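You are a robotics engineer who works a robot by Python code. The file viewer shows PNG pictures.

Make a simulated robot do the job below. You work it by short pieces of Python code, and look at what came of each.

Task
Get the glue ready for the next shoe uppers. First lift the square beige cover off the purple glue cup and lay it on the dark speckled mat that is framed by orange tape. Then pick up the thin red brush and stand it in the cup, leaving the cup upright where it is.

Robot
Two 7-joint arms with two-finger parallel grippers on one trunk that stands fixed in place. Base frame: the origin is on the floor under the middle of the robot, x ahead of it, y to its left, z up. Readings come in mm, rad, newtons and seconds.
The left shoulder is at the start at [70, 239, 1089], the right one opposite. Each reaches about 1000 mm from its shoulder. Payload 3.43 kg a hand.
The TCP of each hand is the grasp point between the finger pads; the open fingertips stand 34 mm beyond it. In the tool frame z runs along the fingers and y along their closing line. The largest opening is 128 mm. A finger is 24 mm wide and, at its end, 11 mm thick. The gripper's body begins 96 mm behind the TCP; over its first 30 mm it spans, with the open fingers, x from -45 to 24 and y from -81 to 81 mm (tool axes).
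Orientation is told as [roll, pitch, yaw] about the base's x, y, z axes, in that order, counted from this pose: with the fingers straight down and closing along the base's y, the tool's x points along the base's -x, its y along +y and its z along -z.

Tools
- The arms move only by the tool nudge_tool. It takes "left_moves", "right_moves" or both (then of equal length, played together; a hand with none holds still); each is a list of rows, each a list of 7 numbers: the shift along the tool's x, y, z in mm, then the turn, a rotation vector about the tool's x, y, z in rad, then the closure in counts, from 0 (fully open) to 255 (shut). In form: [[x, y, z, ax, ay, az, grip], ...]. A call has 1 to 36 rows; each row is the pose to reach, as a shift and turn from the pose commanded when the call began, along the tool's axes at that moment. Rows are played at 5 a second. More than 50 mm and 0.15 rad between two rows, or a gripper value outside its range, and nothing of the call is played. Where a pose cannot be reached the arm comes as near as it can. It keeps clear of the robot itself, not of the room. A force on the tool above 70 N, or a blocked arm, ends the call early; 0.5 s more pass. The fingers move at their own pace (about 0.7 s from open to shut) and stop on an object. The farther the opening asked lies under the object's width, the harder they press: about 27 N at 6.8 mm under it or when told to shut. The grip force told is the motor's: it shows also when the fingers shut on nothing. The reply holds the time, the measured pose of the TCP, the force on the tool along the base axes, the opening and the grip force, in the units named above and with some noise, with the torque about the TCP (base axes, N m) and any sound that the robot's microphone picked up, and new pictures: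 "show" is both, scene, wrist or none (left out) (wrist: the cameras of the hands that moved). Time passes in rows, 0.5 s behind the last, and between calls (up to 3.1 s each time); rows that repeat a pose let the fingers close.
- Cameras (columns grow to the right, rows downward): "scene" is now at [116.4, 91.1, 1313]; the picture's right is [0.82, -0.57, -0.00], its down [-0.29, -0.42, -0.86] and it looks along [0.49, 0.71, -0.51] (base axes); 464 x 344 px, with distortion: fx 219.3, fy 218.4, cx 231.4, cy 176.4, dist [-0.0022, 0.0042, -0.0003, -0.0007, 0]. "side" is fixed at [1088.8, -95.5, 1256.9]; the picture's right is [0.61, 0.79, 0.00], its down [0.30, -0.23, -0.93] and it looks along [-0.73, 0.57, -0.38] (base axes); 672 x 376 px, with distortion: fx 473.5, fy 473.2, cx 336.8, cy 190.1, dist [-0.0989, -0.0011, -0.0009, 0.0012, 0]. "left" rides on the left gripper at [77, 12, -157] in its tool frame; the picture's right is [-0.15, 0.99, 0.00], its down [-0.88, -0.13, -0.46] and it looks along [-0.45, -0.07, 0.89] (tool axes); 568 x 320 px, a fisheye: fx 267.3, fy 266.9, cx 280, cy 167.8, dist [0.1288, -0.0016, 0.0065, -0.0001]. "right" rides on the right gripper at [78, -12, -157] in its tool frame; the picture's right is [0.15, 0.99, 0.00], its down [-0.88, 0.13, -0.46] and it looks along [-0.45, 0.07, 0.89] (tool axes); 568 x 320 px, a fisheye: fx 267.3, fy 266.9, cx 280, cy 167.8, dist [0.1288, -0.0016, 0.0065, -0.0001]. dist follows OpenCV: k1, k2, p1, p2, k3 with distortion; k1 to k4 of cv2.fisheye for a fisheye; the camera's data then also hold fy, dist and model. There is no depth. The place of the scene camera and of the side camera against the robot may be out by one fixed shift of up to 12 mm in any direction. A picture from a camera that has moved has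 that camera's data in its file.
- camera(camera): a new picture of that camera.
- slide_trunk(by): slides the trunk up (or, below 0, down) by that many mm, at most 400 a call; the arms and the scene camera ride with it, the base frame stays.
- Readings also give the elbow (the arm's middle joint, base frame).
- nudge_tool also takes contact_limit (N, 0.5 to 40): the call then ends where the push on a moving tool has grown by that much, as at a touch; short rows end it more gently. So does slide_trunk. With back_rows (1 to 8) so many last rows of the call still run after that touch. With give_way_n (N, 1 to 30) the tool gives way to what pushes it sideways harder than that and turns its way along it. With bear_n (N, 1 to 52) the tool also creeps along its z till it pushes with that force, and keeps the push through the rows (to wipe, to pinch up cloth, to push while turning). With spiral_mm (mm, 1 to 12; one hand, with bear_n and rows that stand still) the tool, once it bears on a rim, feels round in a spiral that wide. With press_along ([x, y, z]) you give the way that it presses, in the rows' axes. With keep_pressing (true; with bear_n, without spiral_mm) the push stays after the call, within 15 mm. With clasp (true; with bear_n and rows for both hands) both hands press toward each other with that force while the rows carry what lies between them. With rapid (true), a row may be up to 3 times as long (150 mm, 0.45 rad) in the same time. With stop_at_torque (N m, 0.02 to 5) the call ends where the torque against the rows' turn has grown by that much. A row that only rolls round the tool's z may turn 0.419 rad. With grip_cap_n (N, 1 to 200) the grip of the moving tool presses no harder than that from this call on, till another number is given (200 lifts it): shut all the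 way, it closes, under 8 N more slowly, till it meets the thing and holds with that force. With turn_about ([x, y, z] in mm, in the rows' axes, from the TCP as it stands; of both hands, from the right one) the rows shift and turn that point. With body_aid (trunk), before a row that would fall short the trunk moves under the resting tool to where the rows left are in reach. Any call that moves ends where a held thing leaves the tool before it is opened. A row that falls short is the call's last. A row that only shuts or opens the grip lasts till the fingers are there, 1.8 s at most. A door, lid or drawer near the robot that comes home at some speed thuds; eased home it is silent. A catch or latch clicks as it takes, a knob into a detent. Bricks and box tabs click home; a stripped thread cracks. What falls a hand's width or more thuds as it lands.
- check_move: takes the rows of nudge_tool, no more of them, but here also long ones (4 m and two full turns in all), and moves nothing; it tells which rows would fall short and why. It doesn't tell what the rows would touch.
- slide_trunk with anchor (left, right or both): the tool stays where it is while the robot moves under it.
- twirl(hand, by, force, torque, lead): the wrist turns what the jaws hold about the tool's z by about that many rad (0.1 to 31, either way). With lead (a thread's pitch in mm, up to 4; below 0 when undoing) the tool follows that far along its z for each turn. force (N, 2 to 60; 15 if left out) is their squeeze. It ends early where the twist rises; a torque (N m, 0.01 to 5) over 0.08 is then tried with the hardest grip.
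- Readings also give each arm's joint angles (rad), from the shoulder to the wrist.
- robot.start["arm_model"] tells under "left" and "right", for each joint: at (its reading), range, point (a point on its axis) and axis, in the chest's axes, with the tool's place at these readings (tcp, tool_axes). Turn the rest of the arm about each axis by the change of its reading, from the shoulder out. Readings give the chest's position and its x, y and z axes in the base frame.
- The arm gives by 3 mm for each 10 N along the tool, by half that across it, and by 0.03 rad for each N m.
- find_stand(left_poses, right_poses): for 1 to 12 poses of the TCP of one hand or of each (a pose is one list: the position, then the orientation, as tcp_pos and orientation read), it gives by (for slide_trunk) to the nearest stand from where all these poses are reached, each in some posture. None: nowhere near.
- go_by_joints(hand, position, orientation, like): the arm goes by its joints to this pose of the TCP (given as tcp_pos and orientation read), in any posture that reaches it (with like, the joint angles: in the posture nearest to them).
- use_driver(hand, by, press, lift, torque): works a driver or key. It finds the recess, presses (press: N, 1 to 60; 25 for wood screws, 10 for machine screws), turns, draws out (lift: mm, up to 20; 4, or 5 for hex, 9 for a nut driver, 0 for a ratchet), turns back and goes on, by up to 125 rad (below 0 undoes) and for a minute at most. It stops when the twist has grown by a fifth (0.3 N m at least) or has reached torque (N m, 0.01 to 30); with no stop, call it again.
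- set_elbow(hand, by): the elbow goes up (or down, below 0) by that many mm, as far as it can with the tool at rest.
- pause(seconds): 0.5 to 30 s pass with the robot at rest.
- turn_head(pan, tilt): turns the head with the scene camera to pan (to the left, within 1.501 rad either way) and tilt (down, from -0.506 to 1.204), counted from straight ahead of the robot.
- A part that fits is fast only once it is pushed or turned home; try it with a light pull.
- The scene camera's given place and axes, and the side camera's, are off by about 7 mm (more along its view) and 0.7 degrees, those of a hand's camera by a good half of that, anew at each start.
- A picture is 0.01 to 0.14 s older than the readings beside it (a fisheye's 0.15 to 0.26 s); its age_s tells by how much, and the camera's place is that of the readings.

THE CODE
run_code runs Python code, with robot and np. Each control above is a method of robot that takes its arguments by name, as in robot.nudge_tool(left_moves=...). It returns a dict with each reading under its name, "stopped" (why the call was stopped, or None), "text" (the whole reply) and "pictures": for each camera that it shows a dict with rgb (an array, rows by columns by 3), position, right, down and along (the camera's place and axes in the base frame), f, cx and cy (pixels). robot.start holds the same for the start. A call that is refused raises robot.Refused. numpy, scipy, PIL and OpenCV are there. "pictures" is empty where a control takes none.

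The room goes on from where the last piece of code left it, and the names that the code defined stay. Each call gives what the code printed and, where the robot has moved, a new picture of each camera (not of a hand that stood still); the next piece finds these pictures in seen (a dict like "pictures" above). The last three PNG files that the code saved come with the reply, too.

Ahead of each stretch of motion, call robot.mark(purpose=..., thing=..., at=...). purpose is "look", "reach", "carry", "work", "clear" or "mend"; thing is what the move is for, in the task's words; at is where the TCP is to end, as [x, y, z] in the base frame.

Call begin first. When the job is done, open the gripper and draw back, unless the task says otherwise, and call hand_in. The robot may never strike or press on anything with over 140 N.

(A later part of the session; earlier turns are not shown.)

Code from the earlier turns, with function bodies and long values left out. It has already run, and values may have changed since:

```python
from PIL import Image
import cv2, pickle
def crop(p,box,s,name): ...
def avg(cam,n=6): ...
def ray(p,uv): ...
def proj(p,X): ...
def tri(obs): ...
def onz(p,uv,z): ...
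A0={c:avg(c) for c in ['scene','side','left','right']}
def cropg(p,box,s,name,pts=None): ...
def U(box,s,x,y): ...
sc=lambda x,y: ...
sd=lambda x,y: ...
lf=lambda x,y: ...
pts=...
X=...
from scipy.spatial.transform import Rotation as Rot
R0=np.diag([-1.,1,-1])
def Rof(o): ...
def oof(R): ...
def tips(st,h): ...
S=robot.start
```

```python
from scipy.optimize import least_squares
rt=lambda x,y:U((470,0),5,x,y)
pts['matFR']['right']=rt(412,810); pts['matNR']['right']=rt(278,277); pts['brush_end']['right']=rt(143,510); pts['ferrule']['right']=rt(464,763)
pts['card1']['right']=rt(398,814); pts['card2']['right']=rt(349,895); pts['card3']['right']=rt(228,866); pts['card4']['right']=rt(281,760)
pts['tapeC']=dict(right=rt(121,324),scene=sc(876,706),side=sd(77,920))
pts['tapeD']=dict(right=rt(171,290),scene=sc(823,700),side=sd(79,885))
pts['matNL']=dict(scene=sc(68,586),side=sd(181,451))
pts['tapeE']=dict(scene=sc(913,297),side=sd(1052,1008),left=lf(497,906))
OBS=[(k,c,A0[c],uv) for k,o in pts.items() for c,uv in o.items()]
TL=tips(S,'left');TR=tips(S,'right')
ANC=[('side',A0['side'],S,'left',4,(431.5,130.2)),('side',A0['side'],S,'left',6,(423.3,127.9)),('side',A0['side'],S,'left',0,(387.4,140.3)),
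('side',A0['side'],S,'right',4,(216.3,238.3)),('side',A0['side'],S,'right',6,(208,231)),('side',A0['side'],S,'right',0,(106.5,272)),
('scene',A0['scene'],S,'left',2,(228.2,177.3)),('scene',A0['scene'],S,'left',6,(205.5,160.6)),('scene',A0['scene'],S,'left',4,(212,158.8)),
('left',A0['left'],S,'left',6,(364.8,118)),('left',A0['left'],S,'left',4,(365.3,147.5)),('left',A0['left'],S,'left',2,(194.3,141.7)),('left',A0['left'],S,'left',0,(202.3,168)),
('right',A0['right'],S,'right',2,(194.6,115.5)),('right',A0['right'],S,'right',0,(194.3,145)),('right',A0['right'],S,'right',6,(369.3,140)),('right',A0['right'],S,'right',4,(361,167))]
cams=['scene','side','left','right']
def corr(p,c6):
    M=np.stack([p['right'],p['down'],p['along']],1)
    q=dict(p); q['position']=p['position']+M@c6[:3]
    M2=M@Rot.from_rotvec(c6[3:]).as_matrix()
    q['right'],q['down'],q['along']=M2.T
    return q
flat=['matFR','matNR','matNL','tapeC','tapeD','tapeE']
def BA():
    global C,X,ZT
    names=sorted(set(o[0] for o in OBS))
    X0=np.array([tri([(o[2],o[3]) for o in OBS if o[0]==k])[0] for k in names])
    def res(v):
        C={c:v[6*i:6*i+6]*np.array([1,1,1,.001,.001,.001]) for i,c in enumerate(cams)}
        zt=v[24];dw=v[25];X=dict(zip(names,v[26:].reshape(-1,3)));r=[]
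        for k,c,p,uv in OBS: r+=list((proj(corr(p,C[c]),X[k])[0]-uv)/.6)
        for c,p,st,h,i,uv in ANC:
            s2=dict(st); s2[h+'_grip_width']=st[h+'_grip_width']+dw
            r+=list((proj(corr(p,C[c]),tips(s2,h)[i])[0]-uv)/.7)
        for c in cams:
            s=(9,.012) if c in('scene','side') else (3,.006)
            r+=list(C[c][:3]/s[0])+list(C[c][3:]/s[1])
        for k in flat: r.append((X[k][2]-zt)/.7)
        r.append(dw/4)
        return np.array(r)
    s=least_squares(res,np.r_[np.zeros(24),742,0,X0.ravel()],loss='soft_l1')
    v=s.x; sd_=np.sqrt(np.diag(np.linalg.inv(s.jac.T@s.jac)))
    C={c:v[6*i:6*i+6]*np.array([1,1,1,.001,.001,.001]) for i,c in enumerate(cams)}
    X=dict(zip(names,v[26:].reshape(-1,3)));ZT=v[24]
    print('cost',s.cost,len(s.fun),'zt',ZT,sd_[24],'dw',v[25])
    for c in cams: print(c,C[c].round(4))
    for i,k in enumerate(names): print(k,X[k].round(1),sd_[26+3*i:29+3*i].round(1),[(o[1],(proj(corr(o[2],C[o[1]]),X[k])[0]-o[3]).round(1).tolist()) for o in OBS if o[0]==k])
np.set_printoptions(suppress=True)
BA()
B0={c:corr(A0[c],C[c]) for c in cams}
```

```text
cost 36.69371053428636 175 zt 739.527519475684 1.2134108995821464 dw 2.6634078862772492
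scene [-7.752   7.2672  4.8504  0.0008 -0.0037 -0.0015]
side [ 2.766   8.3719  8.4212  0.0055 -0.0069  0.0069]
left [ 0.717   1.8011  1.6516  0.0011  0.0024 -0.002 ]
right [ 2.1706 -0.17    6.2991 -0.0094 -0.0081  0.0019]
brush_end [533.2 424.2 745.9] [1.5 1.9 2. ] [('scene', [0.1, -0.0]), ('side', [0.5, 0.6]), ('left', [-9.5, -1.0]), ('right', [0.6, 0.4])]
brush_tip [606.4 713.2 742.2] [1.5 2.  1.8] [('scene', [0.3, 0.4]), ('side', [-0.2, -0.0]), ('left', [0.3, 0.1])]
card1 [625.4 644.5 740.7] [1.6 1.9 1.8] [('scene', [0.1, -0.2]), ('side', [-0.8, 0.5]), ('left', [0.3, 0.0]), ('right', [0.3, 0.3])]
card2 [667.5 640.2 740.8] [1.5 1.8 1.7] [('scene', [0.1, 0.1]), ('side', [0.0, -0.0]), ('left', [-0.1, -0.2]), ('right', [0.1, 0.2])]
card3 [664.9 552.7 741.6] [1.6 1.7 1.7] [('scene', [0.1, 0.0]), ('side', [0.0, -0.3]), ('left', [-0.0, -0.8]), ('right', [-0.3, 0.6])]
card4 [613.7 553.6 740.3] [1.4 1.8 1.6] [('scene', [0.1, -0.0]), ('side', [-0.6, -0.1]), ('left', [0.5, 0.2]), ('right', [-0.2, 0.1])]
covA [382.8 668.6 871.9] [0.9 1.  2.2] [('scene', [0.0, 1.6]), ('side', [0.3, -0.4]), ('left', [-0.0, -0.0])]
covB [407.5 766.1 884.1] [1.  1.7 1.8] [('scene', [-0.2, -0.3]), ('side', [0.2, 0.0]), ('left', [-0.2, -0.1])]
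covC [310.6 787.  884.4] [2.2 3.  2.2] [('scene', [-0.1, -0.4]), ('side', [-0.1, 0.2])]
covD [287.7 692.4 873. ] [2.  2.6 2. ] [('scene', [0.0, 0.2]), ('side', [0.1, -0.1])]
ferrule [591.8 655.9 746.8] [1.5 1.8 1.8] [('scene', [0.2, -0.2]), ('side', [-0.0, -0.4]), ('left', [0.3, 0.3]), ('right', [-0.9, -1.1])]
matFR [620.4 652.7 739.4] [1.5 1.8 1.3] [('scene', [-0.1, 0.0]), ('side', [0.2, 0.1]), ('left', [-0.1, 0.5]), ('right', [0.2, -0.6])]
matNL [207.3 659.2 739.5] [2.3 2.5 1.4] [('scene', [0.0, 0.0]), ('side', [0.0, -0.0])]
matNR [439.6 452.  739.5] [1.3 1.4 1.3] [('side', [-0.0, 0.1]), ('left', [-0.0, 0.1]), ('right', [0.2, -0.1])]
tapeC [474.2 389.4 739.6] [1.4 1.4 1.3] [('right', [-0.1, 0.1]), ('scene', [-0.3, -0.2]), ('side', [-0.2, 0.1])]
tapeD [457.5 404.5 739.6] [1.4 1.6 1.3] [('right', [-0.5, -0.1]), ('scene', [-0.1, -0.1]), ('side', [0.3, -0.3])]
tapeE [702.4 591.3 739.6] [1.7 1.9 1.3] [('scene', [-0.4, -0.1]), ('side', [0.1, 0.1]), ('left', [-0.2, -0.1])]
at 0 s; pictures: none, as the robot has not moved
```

```python
OBS=[o for o in OBS if not(o[0]=='brush_end' and o[1]=='left')]
BA(); B0={c:corr(A0[c],C[c]) for c in cams}
def circ(c,r,z,n=36): 
    t=np.linspace(0,2*np.pi,n,endpoint=False); return np.c_[c[0]+r*np.cos(t),c[1]+r*np.sin(t),np.full(n,z)]
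s1=lambda x,y:U((380,140),12,x,y); s2=lambda x,y:U((160,168),16,x,y)
edges=[('side',s1(303,400)),('side',s1(307,600)),('side',s1(311,820)),('side',s1(655,345)),('side',s1(630,520)),('side',s1(598,730)),('side',s1(585,830)),('scene',s2(272,500)),('scene',s2(305,650)),('scene',s2(340,780)),('scene',s2(562,460)),('scene',s2(562,600)),('scene',s2(558,740))]
def rs(v):
    r=[]
    for c,uv in edges:
        o,d=ray(B0[c],uv); t=((v[:2]-o[:2])@d[:2])/(d[:2]@d[:2]); q=o+t*d
        r.append(np.linalg.norm(q[:2]-v[:2])-(v[2]+(v[3]-v[2])*(q[2]-740)/143))
    return r
s=least_squares(rs,[347,728,27,35]); print(s.x,s.fun.round(1)); cup=s.x
cc=np.r_[circ(cup,cup[2],740),circ(cup,cup[3],883)]
cropg(B0['side'],(380,140,460,225),10,'a.png',proj(B0['side'],cc))
cropg(B0['scene'],(160,168,215,228),14,'b.png',proj(B0['scene'],cc))
yaw=np.radians(76)
print(robot.find_stand(left_poses=[[347,728,912,0,0,yaw],[449,611,775,0,0,yaw],[553,502,775,0,0,yaw],[347,728,1120,0,-1.2,yaw],[347,728,960,0,-1.2,yaw],[347,728,1120,0,-1.56,yaw],[347,728,960,0,-1.56,yaw]])['text'])
```

```text
cost 19.728663996898646 173 zt 739.5335321389977 1.2181358204202004 dw 2.3839254003716768
scene [-7.0957  7.7144  4.9587  0.0013 -0.0046 -0.0008]
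side [ 1.9872  8.4453  8.9979  0.0057 -0.0061  0.0065]
left [ 0.4216  1.7831  2.2004  0.0012  0.0039 -0.0028]
right [ 1.9397 -0.0759  6.723  -0.0087 -0.007   0.0019]
brush_end [532.4 423.3 746.5] [1.4 1.8 1.9] [('scene', [0.2, 0.1]), ('side', [-0.1, 0.4]), ('right', [0.6, 0.1])]
brush_tip [606.2 713.5 742.3] [1.5 2.  1.8] [('scene', [0.3, 0.4]), ('side', [-0.2, -0.0]), ('left', [0.3, 0.1])]
card1 [625.2 644.9 740.7] [1.5 1.9 1.8] [('scene', [0.1, -0.3]), ('side', [-0.7, 0.5]), ('left', [0.2, -0.0]), ('right', [0.3, 0.3])]
card2 [667.2 640.6 740.7] [1.5 1.9 1.7] [('scene', [0.0, 0.1]), ('side', [0.1, -0.0]), ('left', [-0.1, -0.2]), ('right', [0.1, 0.3])]
card3 [664.6 553.2 741.5] [1.6 1.8 1.7] [('scene', [0.1, 0.0]), ('side', [0.1, -0.3]), ('left', [-0.1, -0.9]), ('right', [-0.3, 0.5])]
card4 [613.5 553.9 740.3] [1.4 1.8 1.5] [('scene', [0.0, -0.1]), ('side', [-0.5, -0.0]), ('left', [0.4, 0.1]), ('right', [-0.2, 0.1])]
covA [382.9 668.5 872. ] [0.9 1.  2.2] [('scene', [0.1, 1.6]), ('side', [0.3, -0.4]), ('left', [-0.0, -0.0])]
covB [407.4 766.  884.2] [1.  1.7 1.8] [('scene', [-0.2, -0.3]), ('side', [0.2, 0.0]), ('left', [-0.1, -0.1])]
covC [310.5 787.1 884.5] [2.2 3.  2.2] [('scene', [-0.1, -0.4]), ('side', [-0.1, 0.2])]
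covD [287.6 692.5 873. ] [2.  2.6 2. ] [('scene', [0.0, 0.2]), ('side', [0.1, -0.1])]
ferrule [591.6 656.2 746.9] [1.4 1.8 1.8] [('scene', [0.1, -0.3]), ('side', [-0.0, -0.4]), ('left', [0.3, 0.3]), ('right', [-0.9, -1.1])]
matFR [620.1 653.  739.5] [1.5 1.8 1.3] [('scene', [-0.1, 0.0]), ('side', [0.2, 0.1]), ('left', [-0.1, 0.4]), ('right', [0.2, -0.6])]
matNL [207.2 659.5 739.5] [2.3 2.6 1.4] [('scene', [0.0, 0.0]), ('side', [0.0, -0.0])]
matNR [439.6 452.3 739.5] [1.3 1.4 1.3] [('side', [0.1, 0.1]), ('left', [-0.2, -0.1]), ('right', [0.2, 0.1])]
tapeC [473.9 389.6 739.6] [1.4 1.4 1.3] [('right', [-0.1, 0.1]), ('scene', [-0.3, -0.2]), ('side', [-0.2, 0.1])]
tapeD [457.3 404.7 739.6] [1.4 1.6 1.3] [('right', [-0.6, -0.1]), ('scene', [-0.1, -0.1]), ('side', [0.3, -0.3])]
tapeE [702.1 591.7 739.6] [1.6 2.  1.3] [('scene', [-0.4, -0.1]), ('side', [0.2, 0.1]), ('left', [-0.3, -0.1])]
[345.35821968 731.2424879   26.53924858  37.00783318] [-0.1  0.3  0.8 -0.1  0.2  0.2  0.6 -1.1  0.2 -0.1  0.6  0.  -1.5]
by: 0.0
at 0 s; pictures: scene, side, a.png, b.png
```

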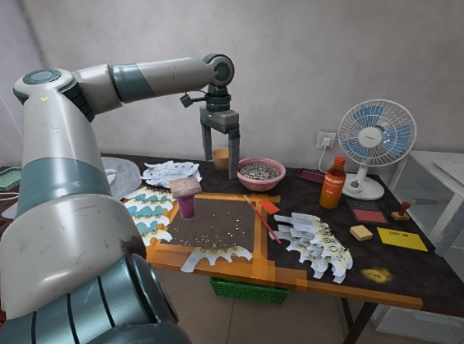

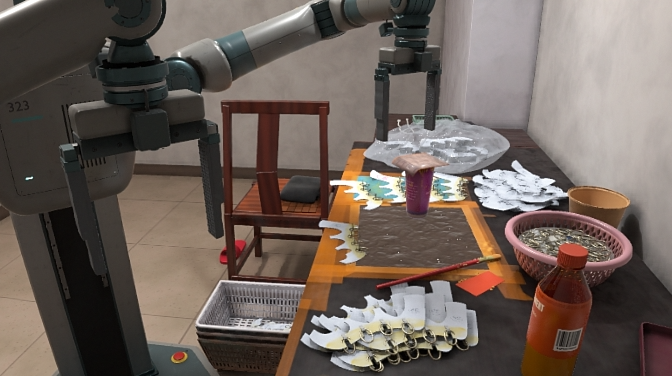

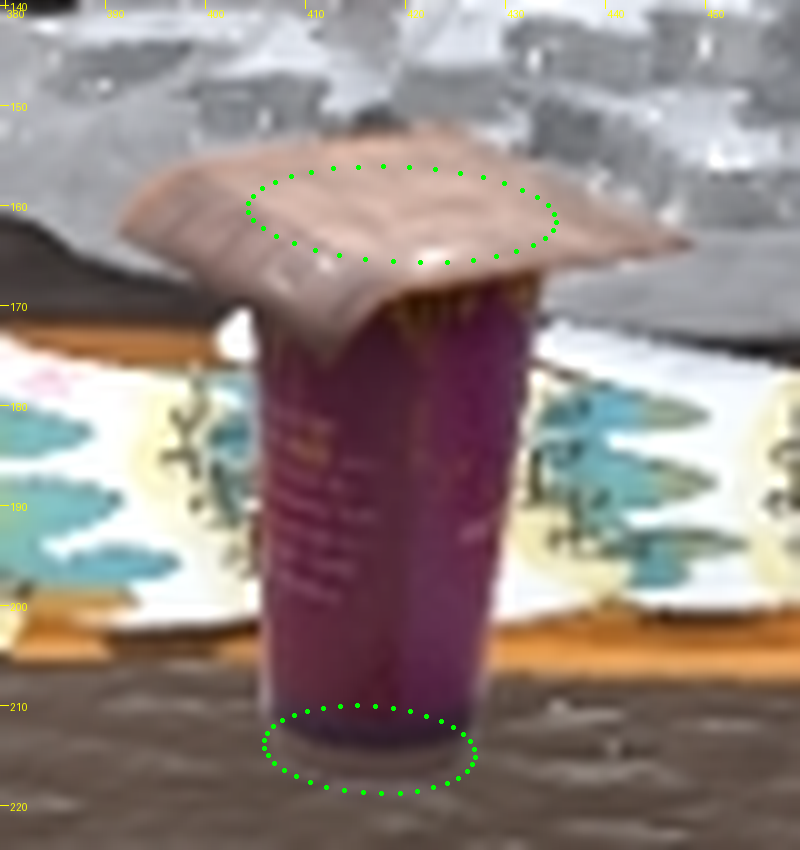

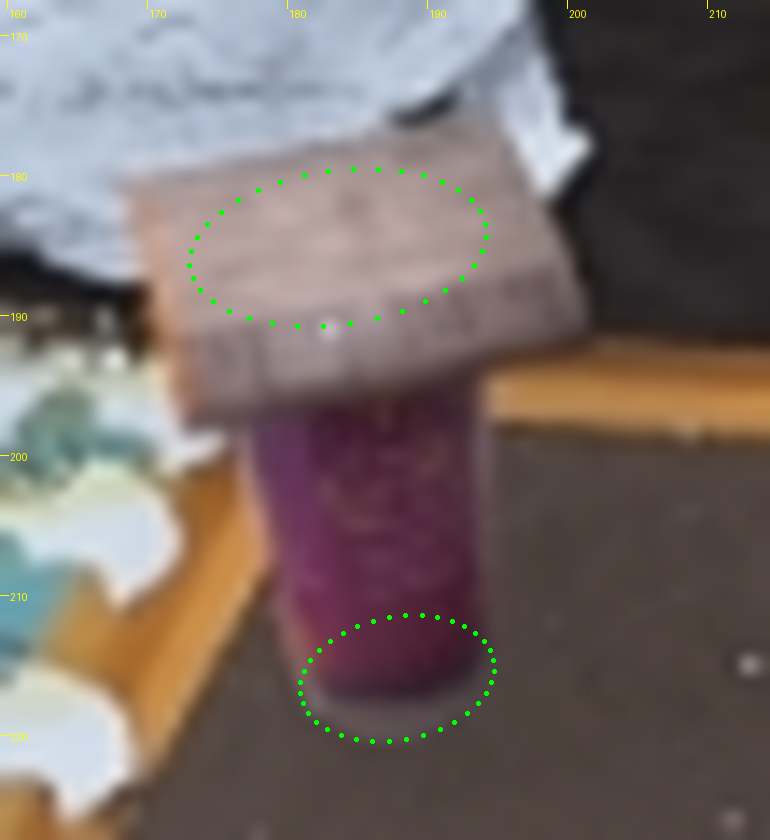

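```python
from scipy.spatial.transform import Slerp
from scipy.ndimage import gaussian_filter1d
cmd=[np.array(S['left_tcp_pos'],float),Rof([0,0,0.001]),0.]
def plan(wps,step=30,astep=.11,sm=0,n=None,base=None):
    b=base or cmd
    ps=[b[0]]+[np.array(w[0],float) for w in wps]; Rs=[b[1]]+[w[1] for w in wps]; gs=[b[2]]+[w[2] for w in wps]
    L=[max(np.linalg.norm(ps[i+1]-ps[i])/step,Rot.from_matrix(Rs[i].T@Rs[i+1]).magnitude()/astep,1e-3) for i in range(len(wps))]
    T=np.r_[0,np.cumsum(L)]; n=n or int(np.ceil(T[-1]))+2
    w=np.minimum(1,np.minimum(np.arange(1,n+1),np.arange(n,0,-1))/3); t=np.clip(np.cumsum(w)/w.sum()*T[-1],0,T[-1])
    Pp=np.stack([np.interp(t,T,[p[k] for p in ps]) for k in range(3)],1)
    if sm:
        Q=np.r_[[ps[0]],Pp]
        for _ in range(sm): Q[1:-1]=(Q[:-2]+2*Q[1:-1]+Q[2:])/4
        Pp=Q[1:]
    RR=Slerp(T,Rot.from_matrix(Rs))(t).as_matrix(); G=np.interp(t,T,gs)
    return list(zip(Pp,RR,G))
def rows(path): return [[float(a) for a in np.r_[cmd[1].T@(p-cmd[0]),Rot.from_matrix(cmd[1].T@R).as_rotvec(),round(g)]] for p,R,g in path]
def play(path,**k):
    global last
    last=robot.nudge_tool(left_moves=rows(path),**k)
    if last['stopped']: cmd[:]=[np.array(last['left_tcp_pos'],float),Rof(last['left_orientation']),path[-1][2]]
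    else: cmd[:]=list(path[-1])
    print('\n'.join(l for l in last['text'].split('\n') if not l.startswith(('right','chest ax','head','trunk'))))
    return last
Rc=Rof([0,0,np.radians(76.3)])
robot.mark(purpose='reach',thing='square beige cover',at=[346,726,912])
play(plan([([350,720,990],Rof([0,0,np.radians(72)]),0),([346,726,950],Rc,0)],astep=.135,sm=1))
st1=last
A1={c:avg(c,4) for c in ['scene','side','left']}; B1={c:corr(A1[c],C[c]) for c in A1}
cv=np.array([X['cov'+k] for k in 'ABCD'])
cropg(B1['left'],(170,40,400,200),5,'a.png',proj(B1['left'],np.r_[cv,tips(st1,'left')]))
cropg(B1['side'],(370,110,470,200),10,'b.png',proj(B1['side'],np.r_[cv,tips(st1,'left')]))
cropg(B1['scene'],(150,140,220,210),14,'c.png',proj(B1['scene'],np.r_[cv,tips(st1,'left')]))
```

```text
time_s: 4.0
left_tcp_pos: [347.1, 724.7, 950.3]
left_orientation: [0.0, -0.002, 1.327]
left_wrist_force: [-0.1, 0.4, -0.1]
left_ft_torque: [-0.02, 0.02, 0.0]
left_grip_width: 128.3
left_gripper_force: 0.0
left_joint angles: [0.532, 1.974, -0.693, 1.684, 1.901, -1.414, 1.18]
left_elbow: [14.0, 645.0, 1231.2]
left joints allow a turn about the tool's z of: [4.189, -2.443]
chest position: [2.7, 2.4, 1089.7]
at 4 s; pictures: scene, left, side, a.png, b.png, c.png
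```

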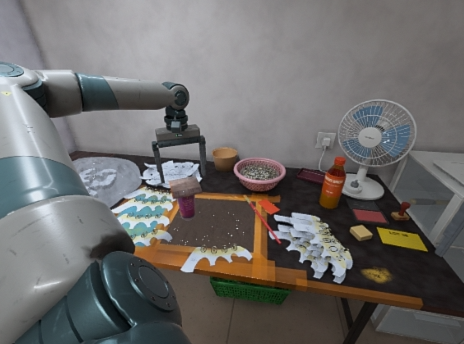

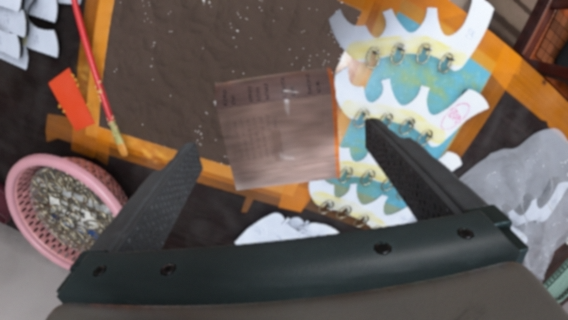

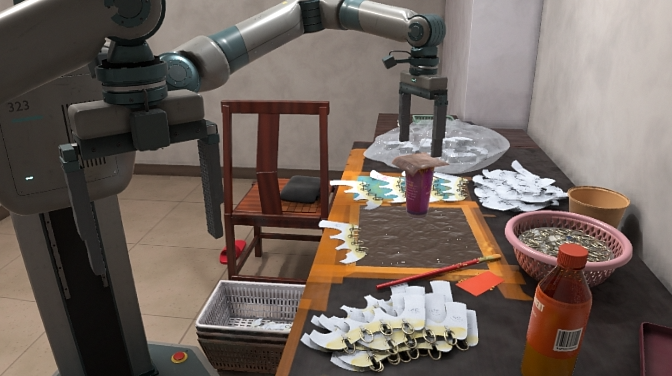

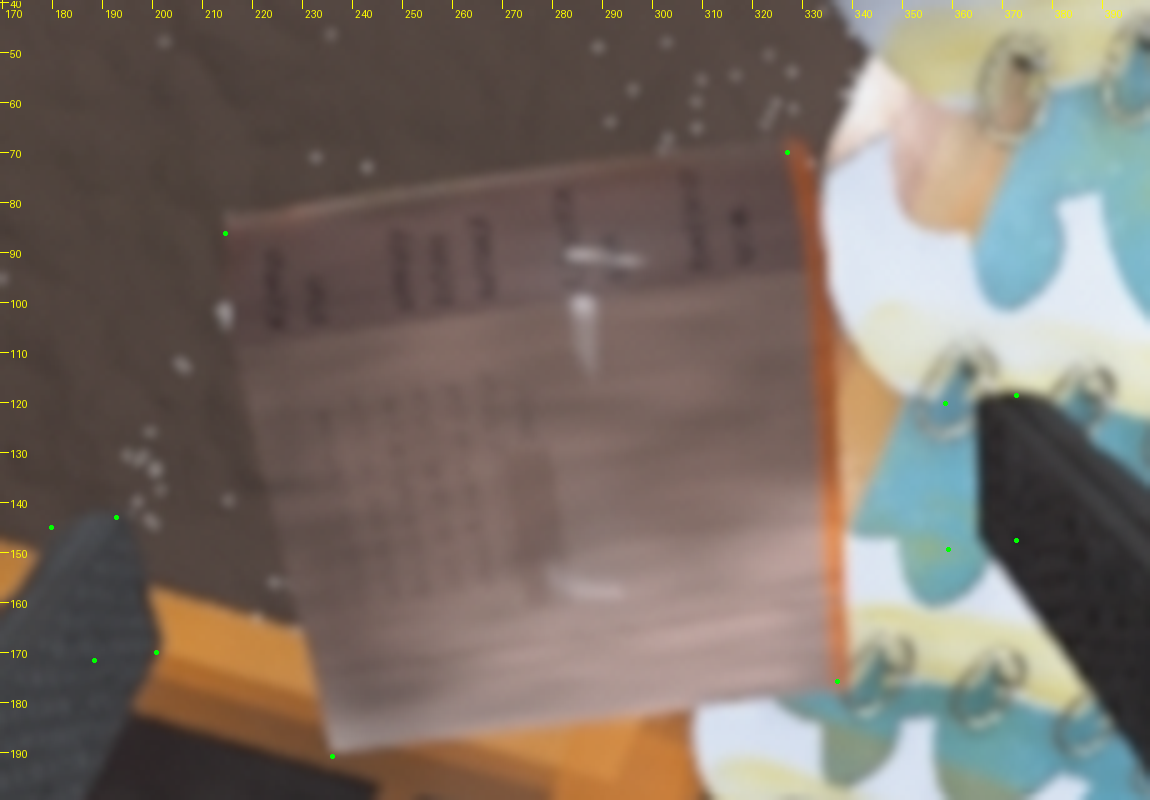

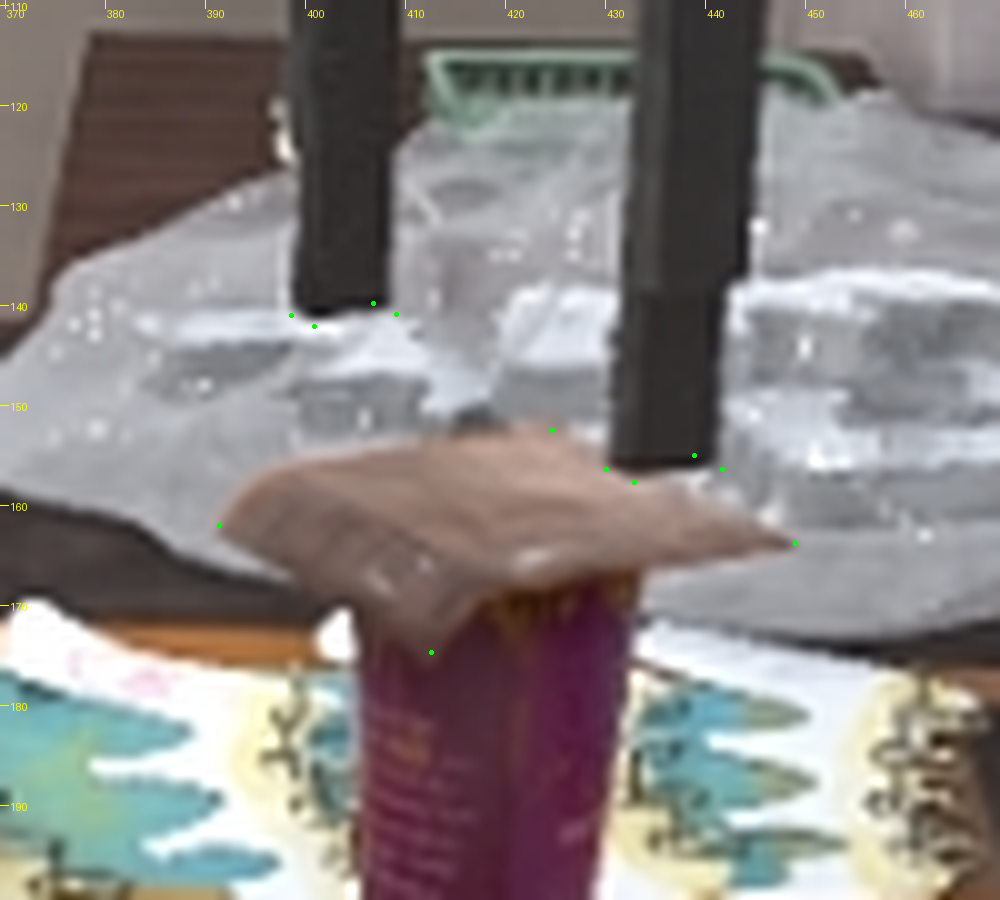

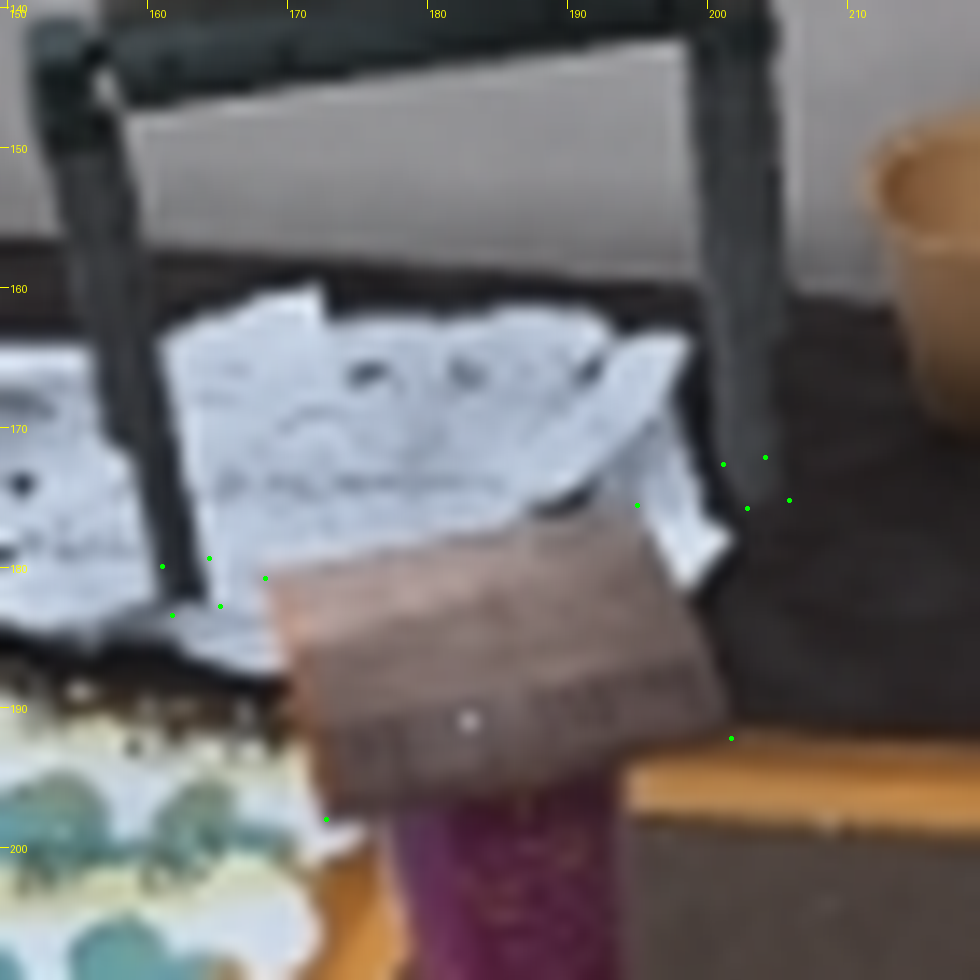

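```python
l1=lambda x,y:U((170,40),5,x,y)
for k,uv in dict(covA=l1(222,216),covB=l1(330,755),covC=l1(850,688),covD=l1(803,135)).items(): OBS.append((k,'left',A1['left'],uv))
st1m=dict(st1); st1m['left_tcp_pos']=(np.array(st1['left_tcp_pos'])+cmd[0])/2
ANC+=[('side',A1['side'],st1m,'left',3,(433,156.7)),('side',A1['side'],st1m,'left',6,(400.8,141.2)),('scene',A1['scene'],st1m,'left',6,(164.4,182.4)),('scene',A1['scene'],st1m,'left',2,(202.6,175.6))]
BA()
B1={c:corr(A1[c],C[c]) for c in A1}
cv=np.array([X['cov'+k] for k in 'ABCD']); print((cv-cmd[0])@cmd[1])
print(A1['left']['position'],cmd[0]+cmd[1]@np.array([77,12,-157]))
cropg(B1['left'],(30,0,160,170),6,'a.png',proj(B1['left'],np.array(list(X.values()))))
# profile of edge AB seen from the side camera
n=np.cross(cv[1]-cv[0],[0,0,1.]);n/=np.linalg.norm(n)
for xy in [(425,660),(450,628),(480,600),(520,585),(600,572),(700,560),(795,545)]:
    o,d=ray(B1['side'],U((370,110),10,*xy)); q=o+d*((cv[0]-o)@n)/(d@n); print(q.round(1),((q-cmd[0])@cmd[1]).round(1))
```

```text
cost 27.191309712034027 189 zt 739.2243890413173 1.0729536224340792 dw 1.7496721736450114
scene [-6.5404  7.3002  4.2833  0.0002 -0.0054 -0.0018]
side [ 2.3915  8.3505  9.2424  0.0052 -0.0068  0.0071]
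left [ 0.6315  1.8256  3.5416  0.0015  0.0026 -0.005 ]
right [ 1.8565 -0.1049  7.6692 -0.0083 -0.0066  0.0015]
brush_end [532.4 422.8 746.3] [1.4 1.7 1.8] [('scene', [0.2, 0.1]), ('side', [-0.1, 0.4]), ('right', [0.6, 0.1])]
brush_tip [605.9 712.9 741.7] [1.4 1.7 1.7] [('scene', [0.4, 0.4]), ('side', [-0.3, -0.0]), ('left', [0.3, 0.1])]
card1 [624.9 644.5 740.3] [1.5 1.6 1.7] [('scene', [0.1, -0.3]), ('side', [-0.7, 0.5]), ('left', [0.2, 0.0]), ('right', [0.3, 0.3])]
card2 [666.9 640.2 740.3] [1.4 1.6 1.5] [('scene', [0.0, 0.2]), ('side', [0.1, -0.0]), ('left', [-0.1, -0.2]), ('right', [0.1, 0.2])]
card3 [664.4 552.9 741. ] [1.5 1.5 1.6] [('scene', [0.1, 0.0]), ('side', [0.1, -0.3]), ('left', [-0.1, -0.9]), ('right', [-0.2, 0.5])]
card4 [613.4 553.5 739.9] [1.3 1.5 1.4] [('scene', [0.0, -0.1]), ('side', [-0.5, -0.0]), ('left', [0.4, 0.1]), ('right', [-0.2, 0.1])]
covA [382.8 666.8 871.8] [0.7 1.  1.9] [('scene', [0.3, 1.7]), ('side', [-0.1, -0.4]), ('left', [-1.0, -0.3]), ('left', [-0.0, 1.2])]
covB [407.6 765.3 884. ] [0.7 1.  1.5] [('scene', [0.0, -0.4]), ('side', [0.2, -0.0]), ('left', [0.2, 0.1]), ('left', [0.0, -0.4])]
covC [309.  789.6 883.4] [0.7 1.5 2. ] [('scene', [-0.6, -0.5]), ('side', [0.2, 0.1]), ('left', [-0.1, -0.2])]
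covD [285.  690.9 872.6] [0.7 0.8 2.1] [('scene', [-0.5, 0.6]), ('side', [-0.9, -0.3]), ('left', [-0.2, 0.2])]
ferrule [591.4 655.7 746.4] [1.4 1.5 1.7] [('scene', [0.2, -0.3]), ('side', [-0.0, -0.4]), ('left', [0.3, 0.3]), ('right', [-0.9, -1.1])]
matFR [619.9 652.5 739.1] [1.4 1.5 1.2] [('scene', [-0.1, 0.0]), ('side', [0.2, 0.0]), ('left', [-0.1, 0.5]), ('right', [0.3, -0.6])]
matNL [206.9 658.9 739.2] [2.  2.3 1.2] [('scene', [0.0, -0.1]), ('side', [-0.0, -0.0])]
matNR [439.8 451.8 739.2] [1.2 1.2 1.1] [('side', [0.1, 0.2]), ('left', [-0.3, -0.2]), ('right', [0.2, 0.2])]
tapeC [474.  389.1 739.3] [1.3 1.3 1.2] [('right', [-0.1, 0.1]), ('scene', [-0.4, -0.2]), ('side', [-0.2, 0.2])]
tapeD [457.4 404.2 739.3] [1.4 1.5 1.2] [('right', [-0.6, -0.2]), ('scene', [-0.2, -0.1]), ('side', [0.3, -0.3])]
tapeE [701.8 591.4 739.2] [1.6 1.8 1.2] [('scene', [-0.5, -0.1]), ('side', [0.2, 0.0]), ('left', [-0.3, -0.1])]
[[ 48.78618339 -49.73179258  78.1717172 ]
 [-52.73622141 -50.52023583  66.02976622]
 [-52.97297568  51.04660133  66.55215485]
 [ 48.50068802  50.95871967  77.37901881]]
[ 314.4  650.6 1107.5] [ 316.10487331  654.03277551 1107.        ]
[382.6 666.3 870.1] [ 49.4 -49.7  79.9]
[384.2 672.4 877. ] [ 43.  -49.8  73. ]
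[386.1 679.9 882.6] [ 35.3 -49.8  67.4]
[388.7 690.3 884.7] [ 24.6 -49.9  65.3]
[394.1 711.6 884.7] [  2.6 -50.1  65.3]
[400.9 738.9 883.6] [-25.5 -50.3  66.4]
[407.6 765.2 883.5] [-52.7 -50.5  66.5]
at 4 s; pictures: a.png
```

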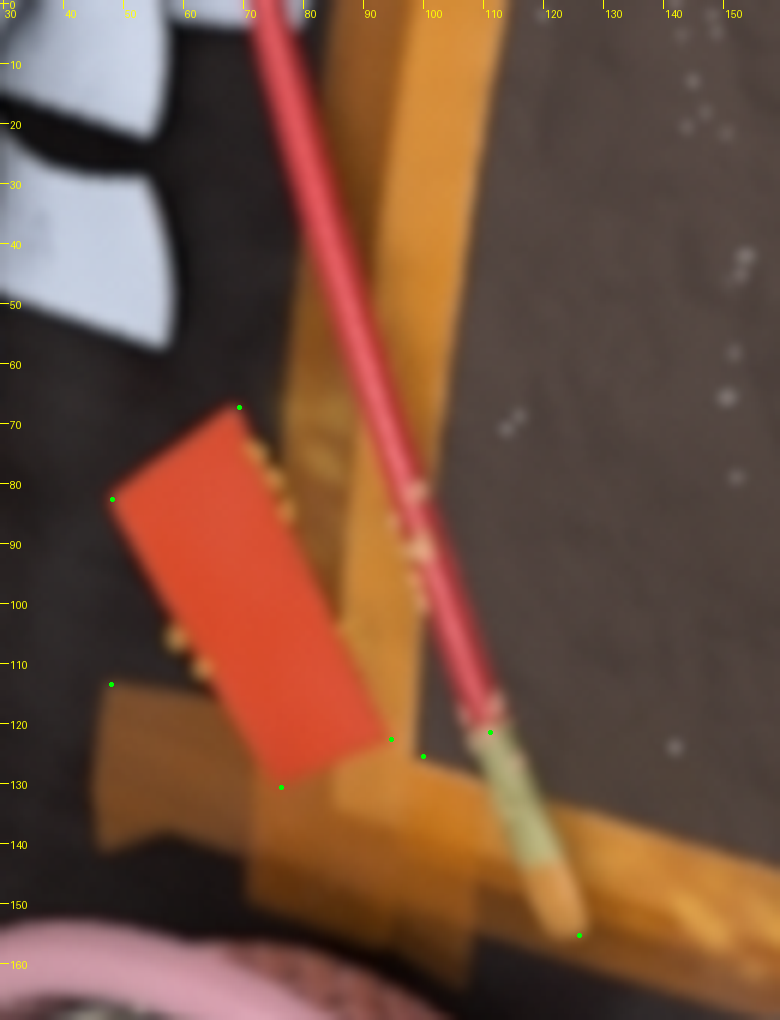

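```python
g=np.array([344.6,720.2,910.5])
robot.mark(purpose='reach',thing='square beige cover',at=g.tolist())
path=plan([(g,Rc,20)],step=16)+[(g,Rc,40),(g,Rc,75),(g,Rc,75)]
play(path,grip_cap_n=8)
A2={c:avg(c,3) for c in ['scene','side','left']}; B2={c:corr(A2[c],C[c]) for c in A2}
cropg(B2['left'],(170,40,400,220),5,'a.png',proj(B2['left'],cv))
cropg(B2['side'],(370,130,470,220),10,'b.png',proj(B2['side'],cv))
cropg(B2['scene'],(150,155,220,225),14,'c.png',proj(B2['scene'],cv))
```

```text
time_s: 7.4
left_tcp_pos: [344.1, 717.8, 910.9]
left_orientation: [0.003, 0.004, 1.332]
left_wrist_force: [-0.3, 0.0, 0.5]
left_mean force: [-0.14, 0.23, -0.04]
left_ft_torque: [-0.01, -0.04, 0.02]
left_grip_width: 99.5
left_gripper_force: 7.9
left_joint angles: [0.538, 1.958, -0.777, 1.726, 1.874, -1.33, 1.211]
left_elbow: [17.8, 643.2, 1220.6]
left joints allow a turn about the tool's z of: [4.189, -2.443]
chest position: [2.8, 2.5, 1089.7]
at 7 s; pictures: scene, left, side, a.png, b.png, c.png
```

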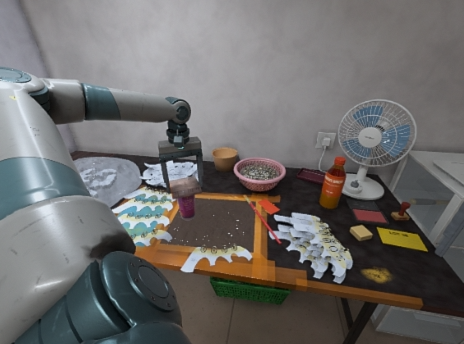

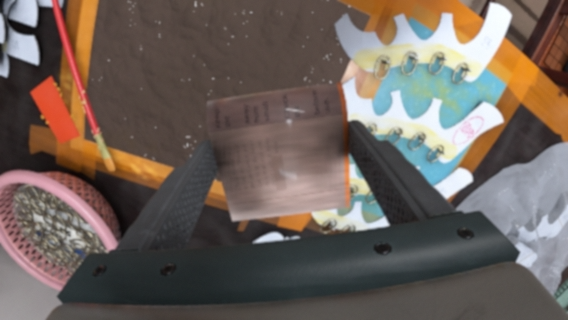

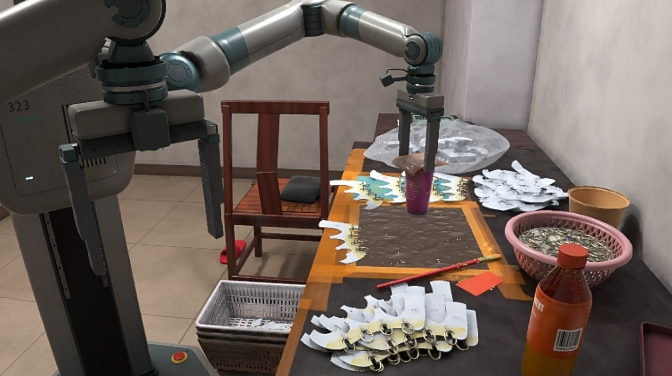

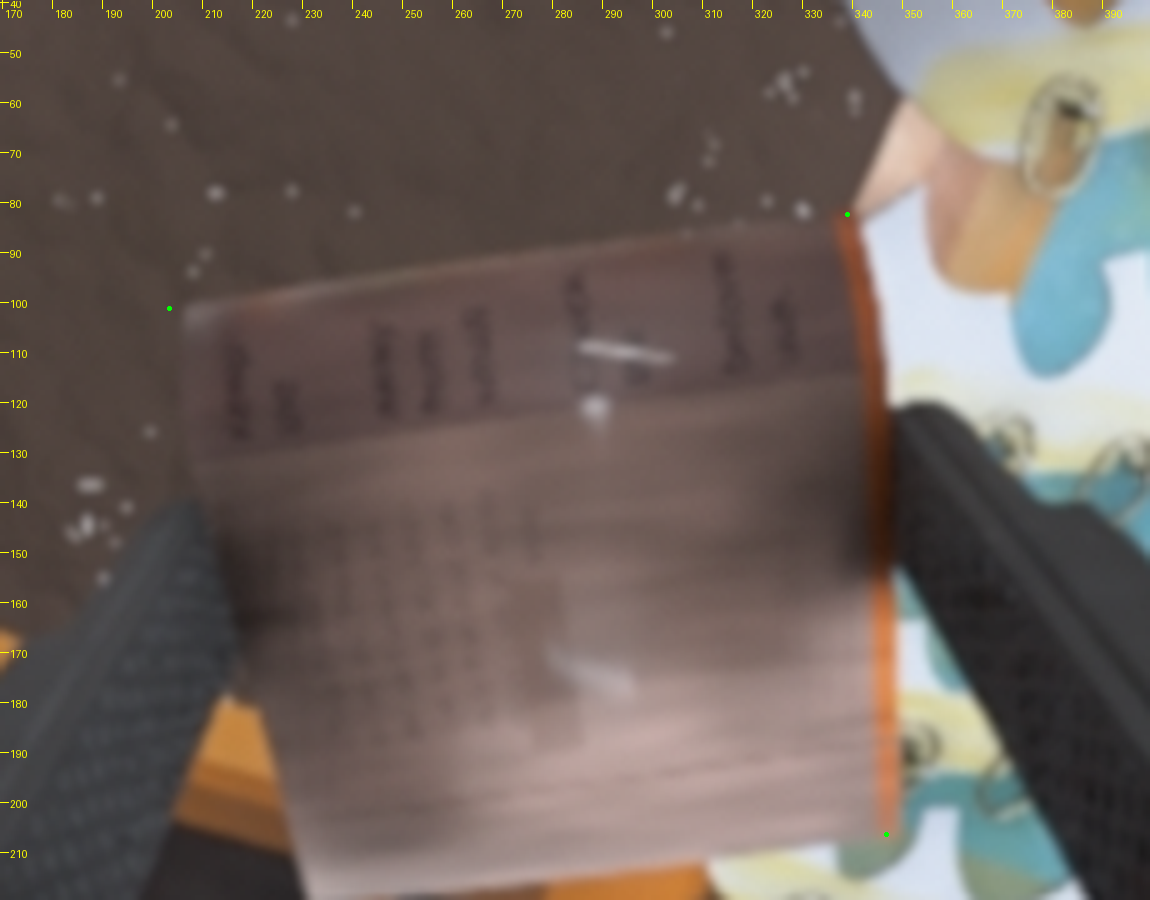

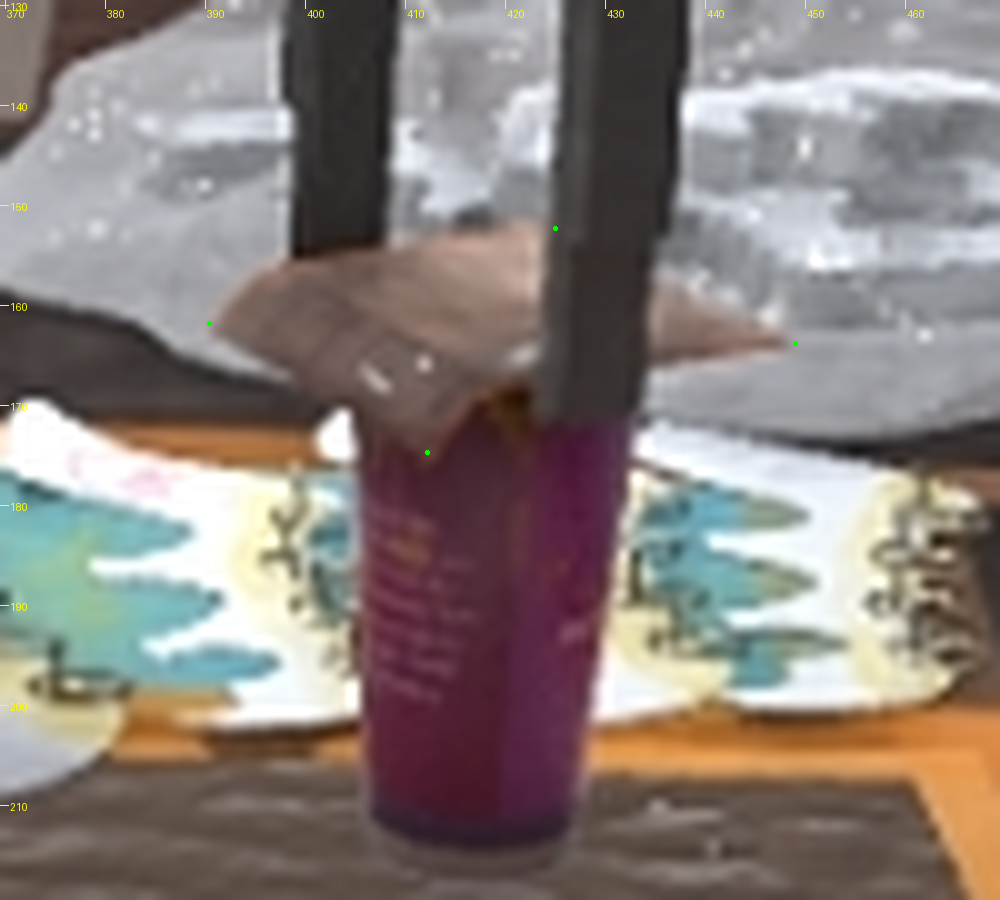

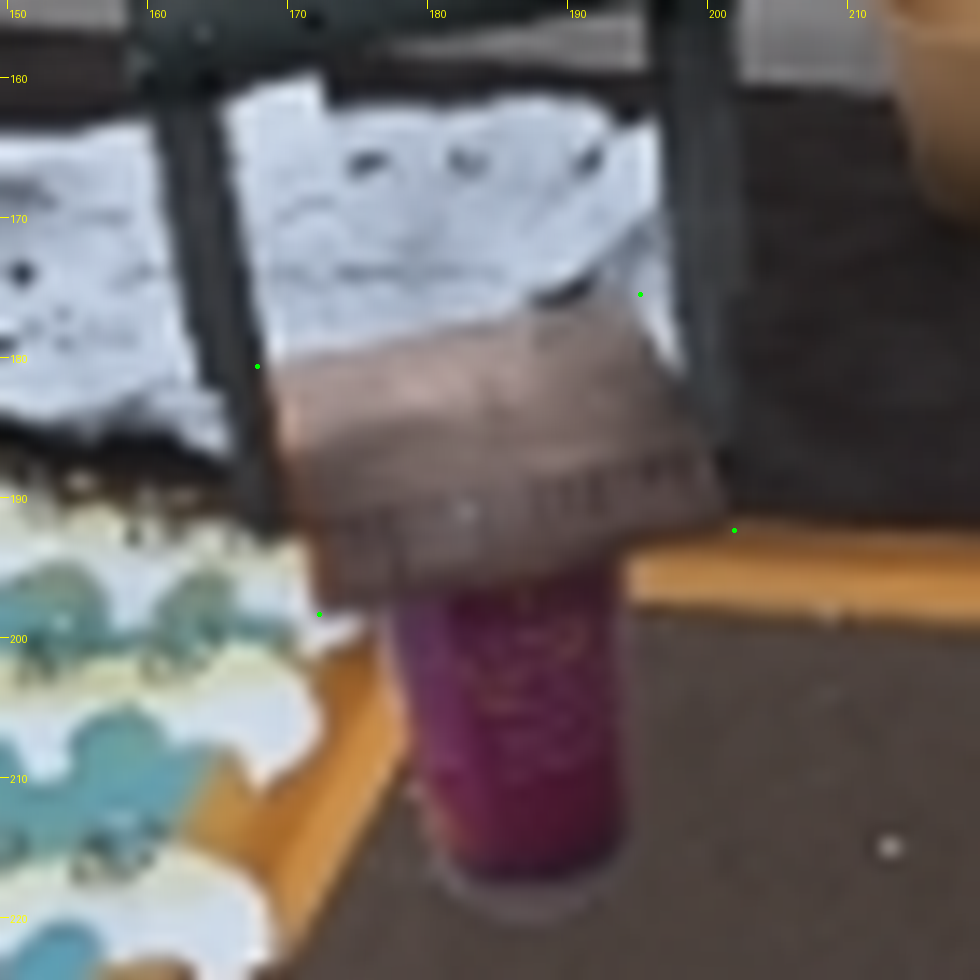

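```python
Rp=Rof([0,np.radians(7),np.radians(76.3)])
pl=np.array([446,603,741.])-Rp[:,2]*34
robot.mark(purpose='carry',thing='square beige cover',at=pl.round(1).tolist())
path=plan([(g+[0,0,48],Rc,75),([425,630,955],Rof([0,.05,np.radians(76.3)]),75),(pl+[0,0,125],Rp,75),(pl+[0,0,12],Rp,75)],step=26,sm=1)
print(np.array([p[0] for p in path]).round())
play(path)
A3={c:avg(c,4) for c in ['scene','side','left']}; B3={c:corr(A3[c],C[c]) for c in A3}
cc=np.r_[circ(cup,cup[2],740),circ(cup,cup[3],883)]
cropg(B3['side'],(370,140,480,270),8,'b.png',proj(B3['side'],cc))
cropg(B3['scene'],(160,165,260,255),10,'c.png',proj(B3['scene'],cc))
```

```text
[[345. 720. 921.]
 [345. 720. 937.]
 [349. 715. 952.]
 [362. 701. 958.]
 [378. 682. 957.]
 [395. 664. 956.]
 [411. 646. 955.]
 [425. 631. 947.]
 [435. 620. 930.]
 [442. 612. 908.]
 [446. 608. 885.]
 [447. 607. 861.]
 [447. 607. 836.]
 [447. 607. 813.]
 [447. 607. 797.]
 [447. 607. 787.]]
time_s: 11.6
left_tcp_pos: [446.1, 604.8, 787.3]
left_orientation: [0.003, 0.123, 1.333]
left_wrist_force: [-0.5, 0.0, 0.4]
left_ft_torque: [0.02, -0.02, 0.0]
left_grip_width: 99.5
left_gripper_force: 7.5
left_joint angles: [-0.471, 1.749, 0.12, 1.735, 1.805, -1.203, 1.482]
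left_elbow: [133.9, 661.2, 1142.2]
left joints allow a turn about the tool's z of: [4.363, -2.094]
chest position: [3.3, 2.3, 1089.9]
at 12 s; pictures: scene, left, side, b.png, c.png
```

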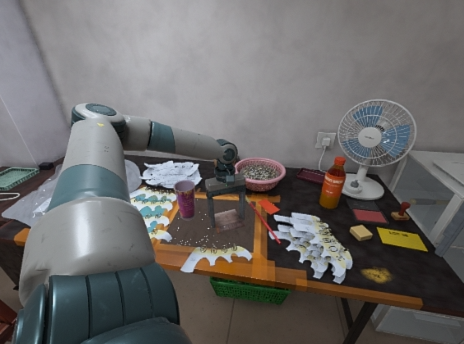

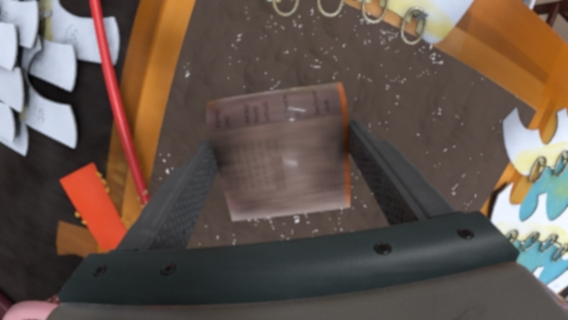

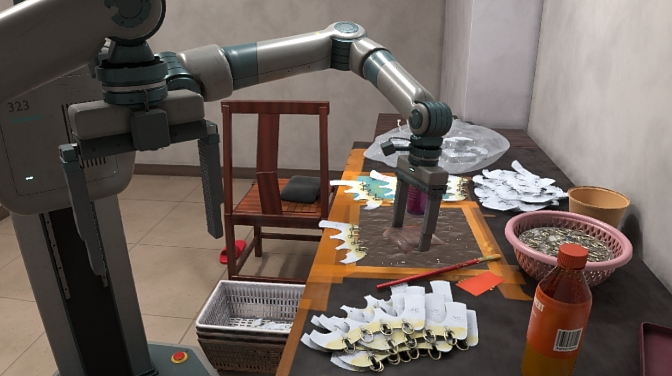

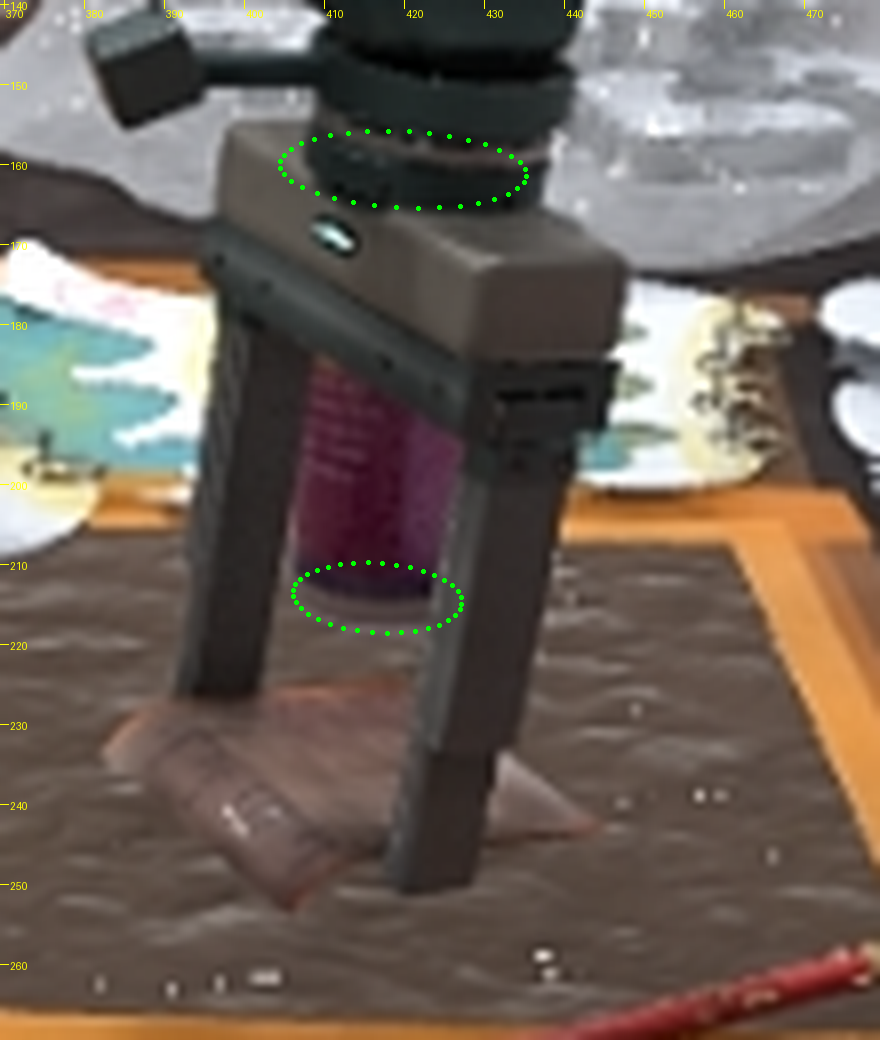

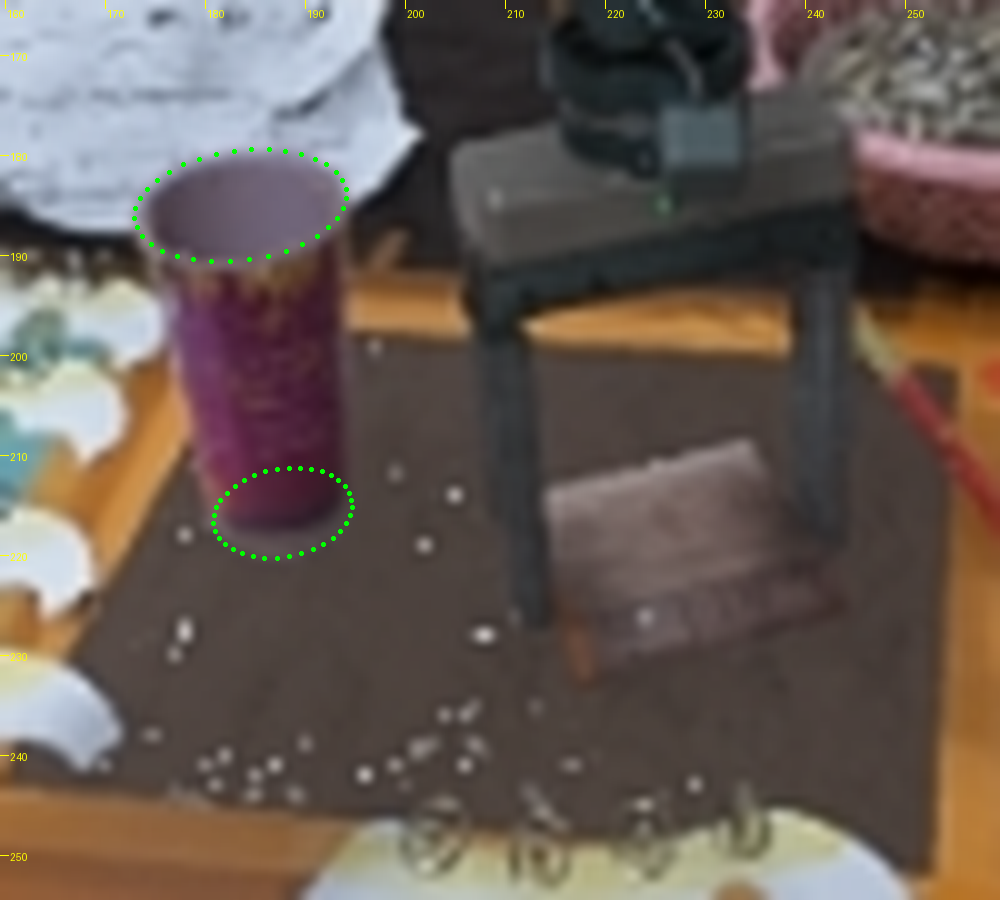

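```python
p0=cmd[0].copy()
play([(p0-[0,0,d],Rp,75) for d in (4,7,9,11,12.5,14,15,16,17)],contact_limit=3)
print(last['stopped'])
```

```text
time_s: 13.6
left_tcp_pos: [445.5, 604.9, 776.1]
left_orientation: [0.005, 0.124, 1.333]
left_wrist_force: [0.0, -0.5, -0.7]
left_ft_torque: [0.02, -0.02, -0.01]
left_grip_width: 99.5
left_gripper_force: 8.0
left_joint angles: [-0.522, 1.759, 0.133, 1.728, 1.812, -1.166, 1.475]
left_elbow: [141.2, 659.1, 1144.3]
left joints allow a turn about the tool's z of: [4.363, -2.094]
chest position: [3.4, 2.3, 1089.8]
stopped in row 8 (left hand): the force on the tool changed by as much as was asked; the commanded pose now lies on the row's line, as far along as the tool got
stopped in row 8 (left hand): the force on the tool changed by as much as was asked; the commanded pose now lies on the row's line, as far along as the tool got
at 14 s; pictures: scene, left, side
```

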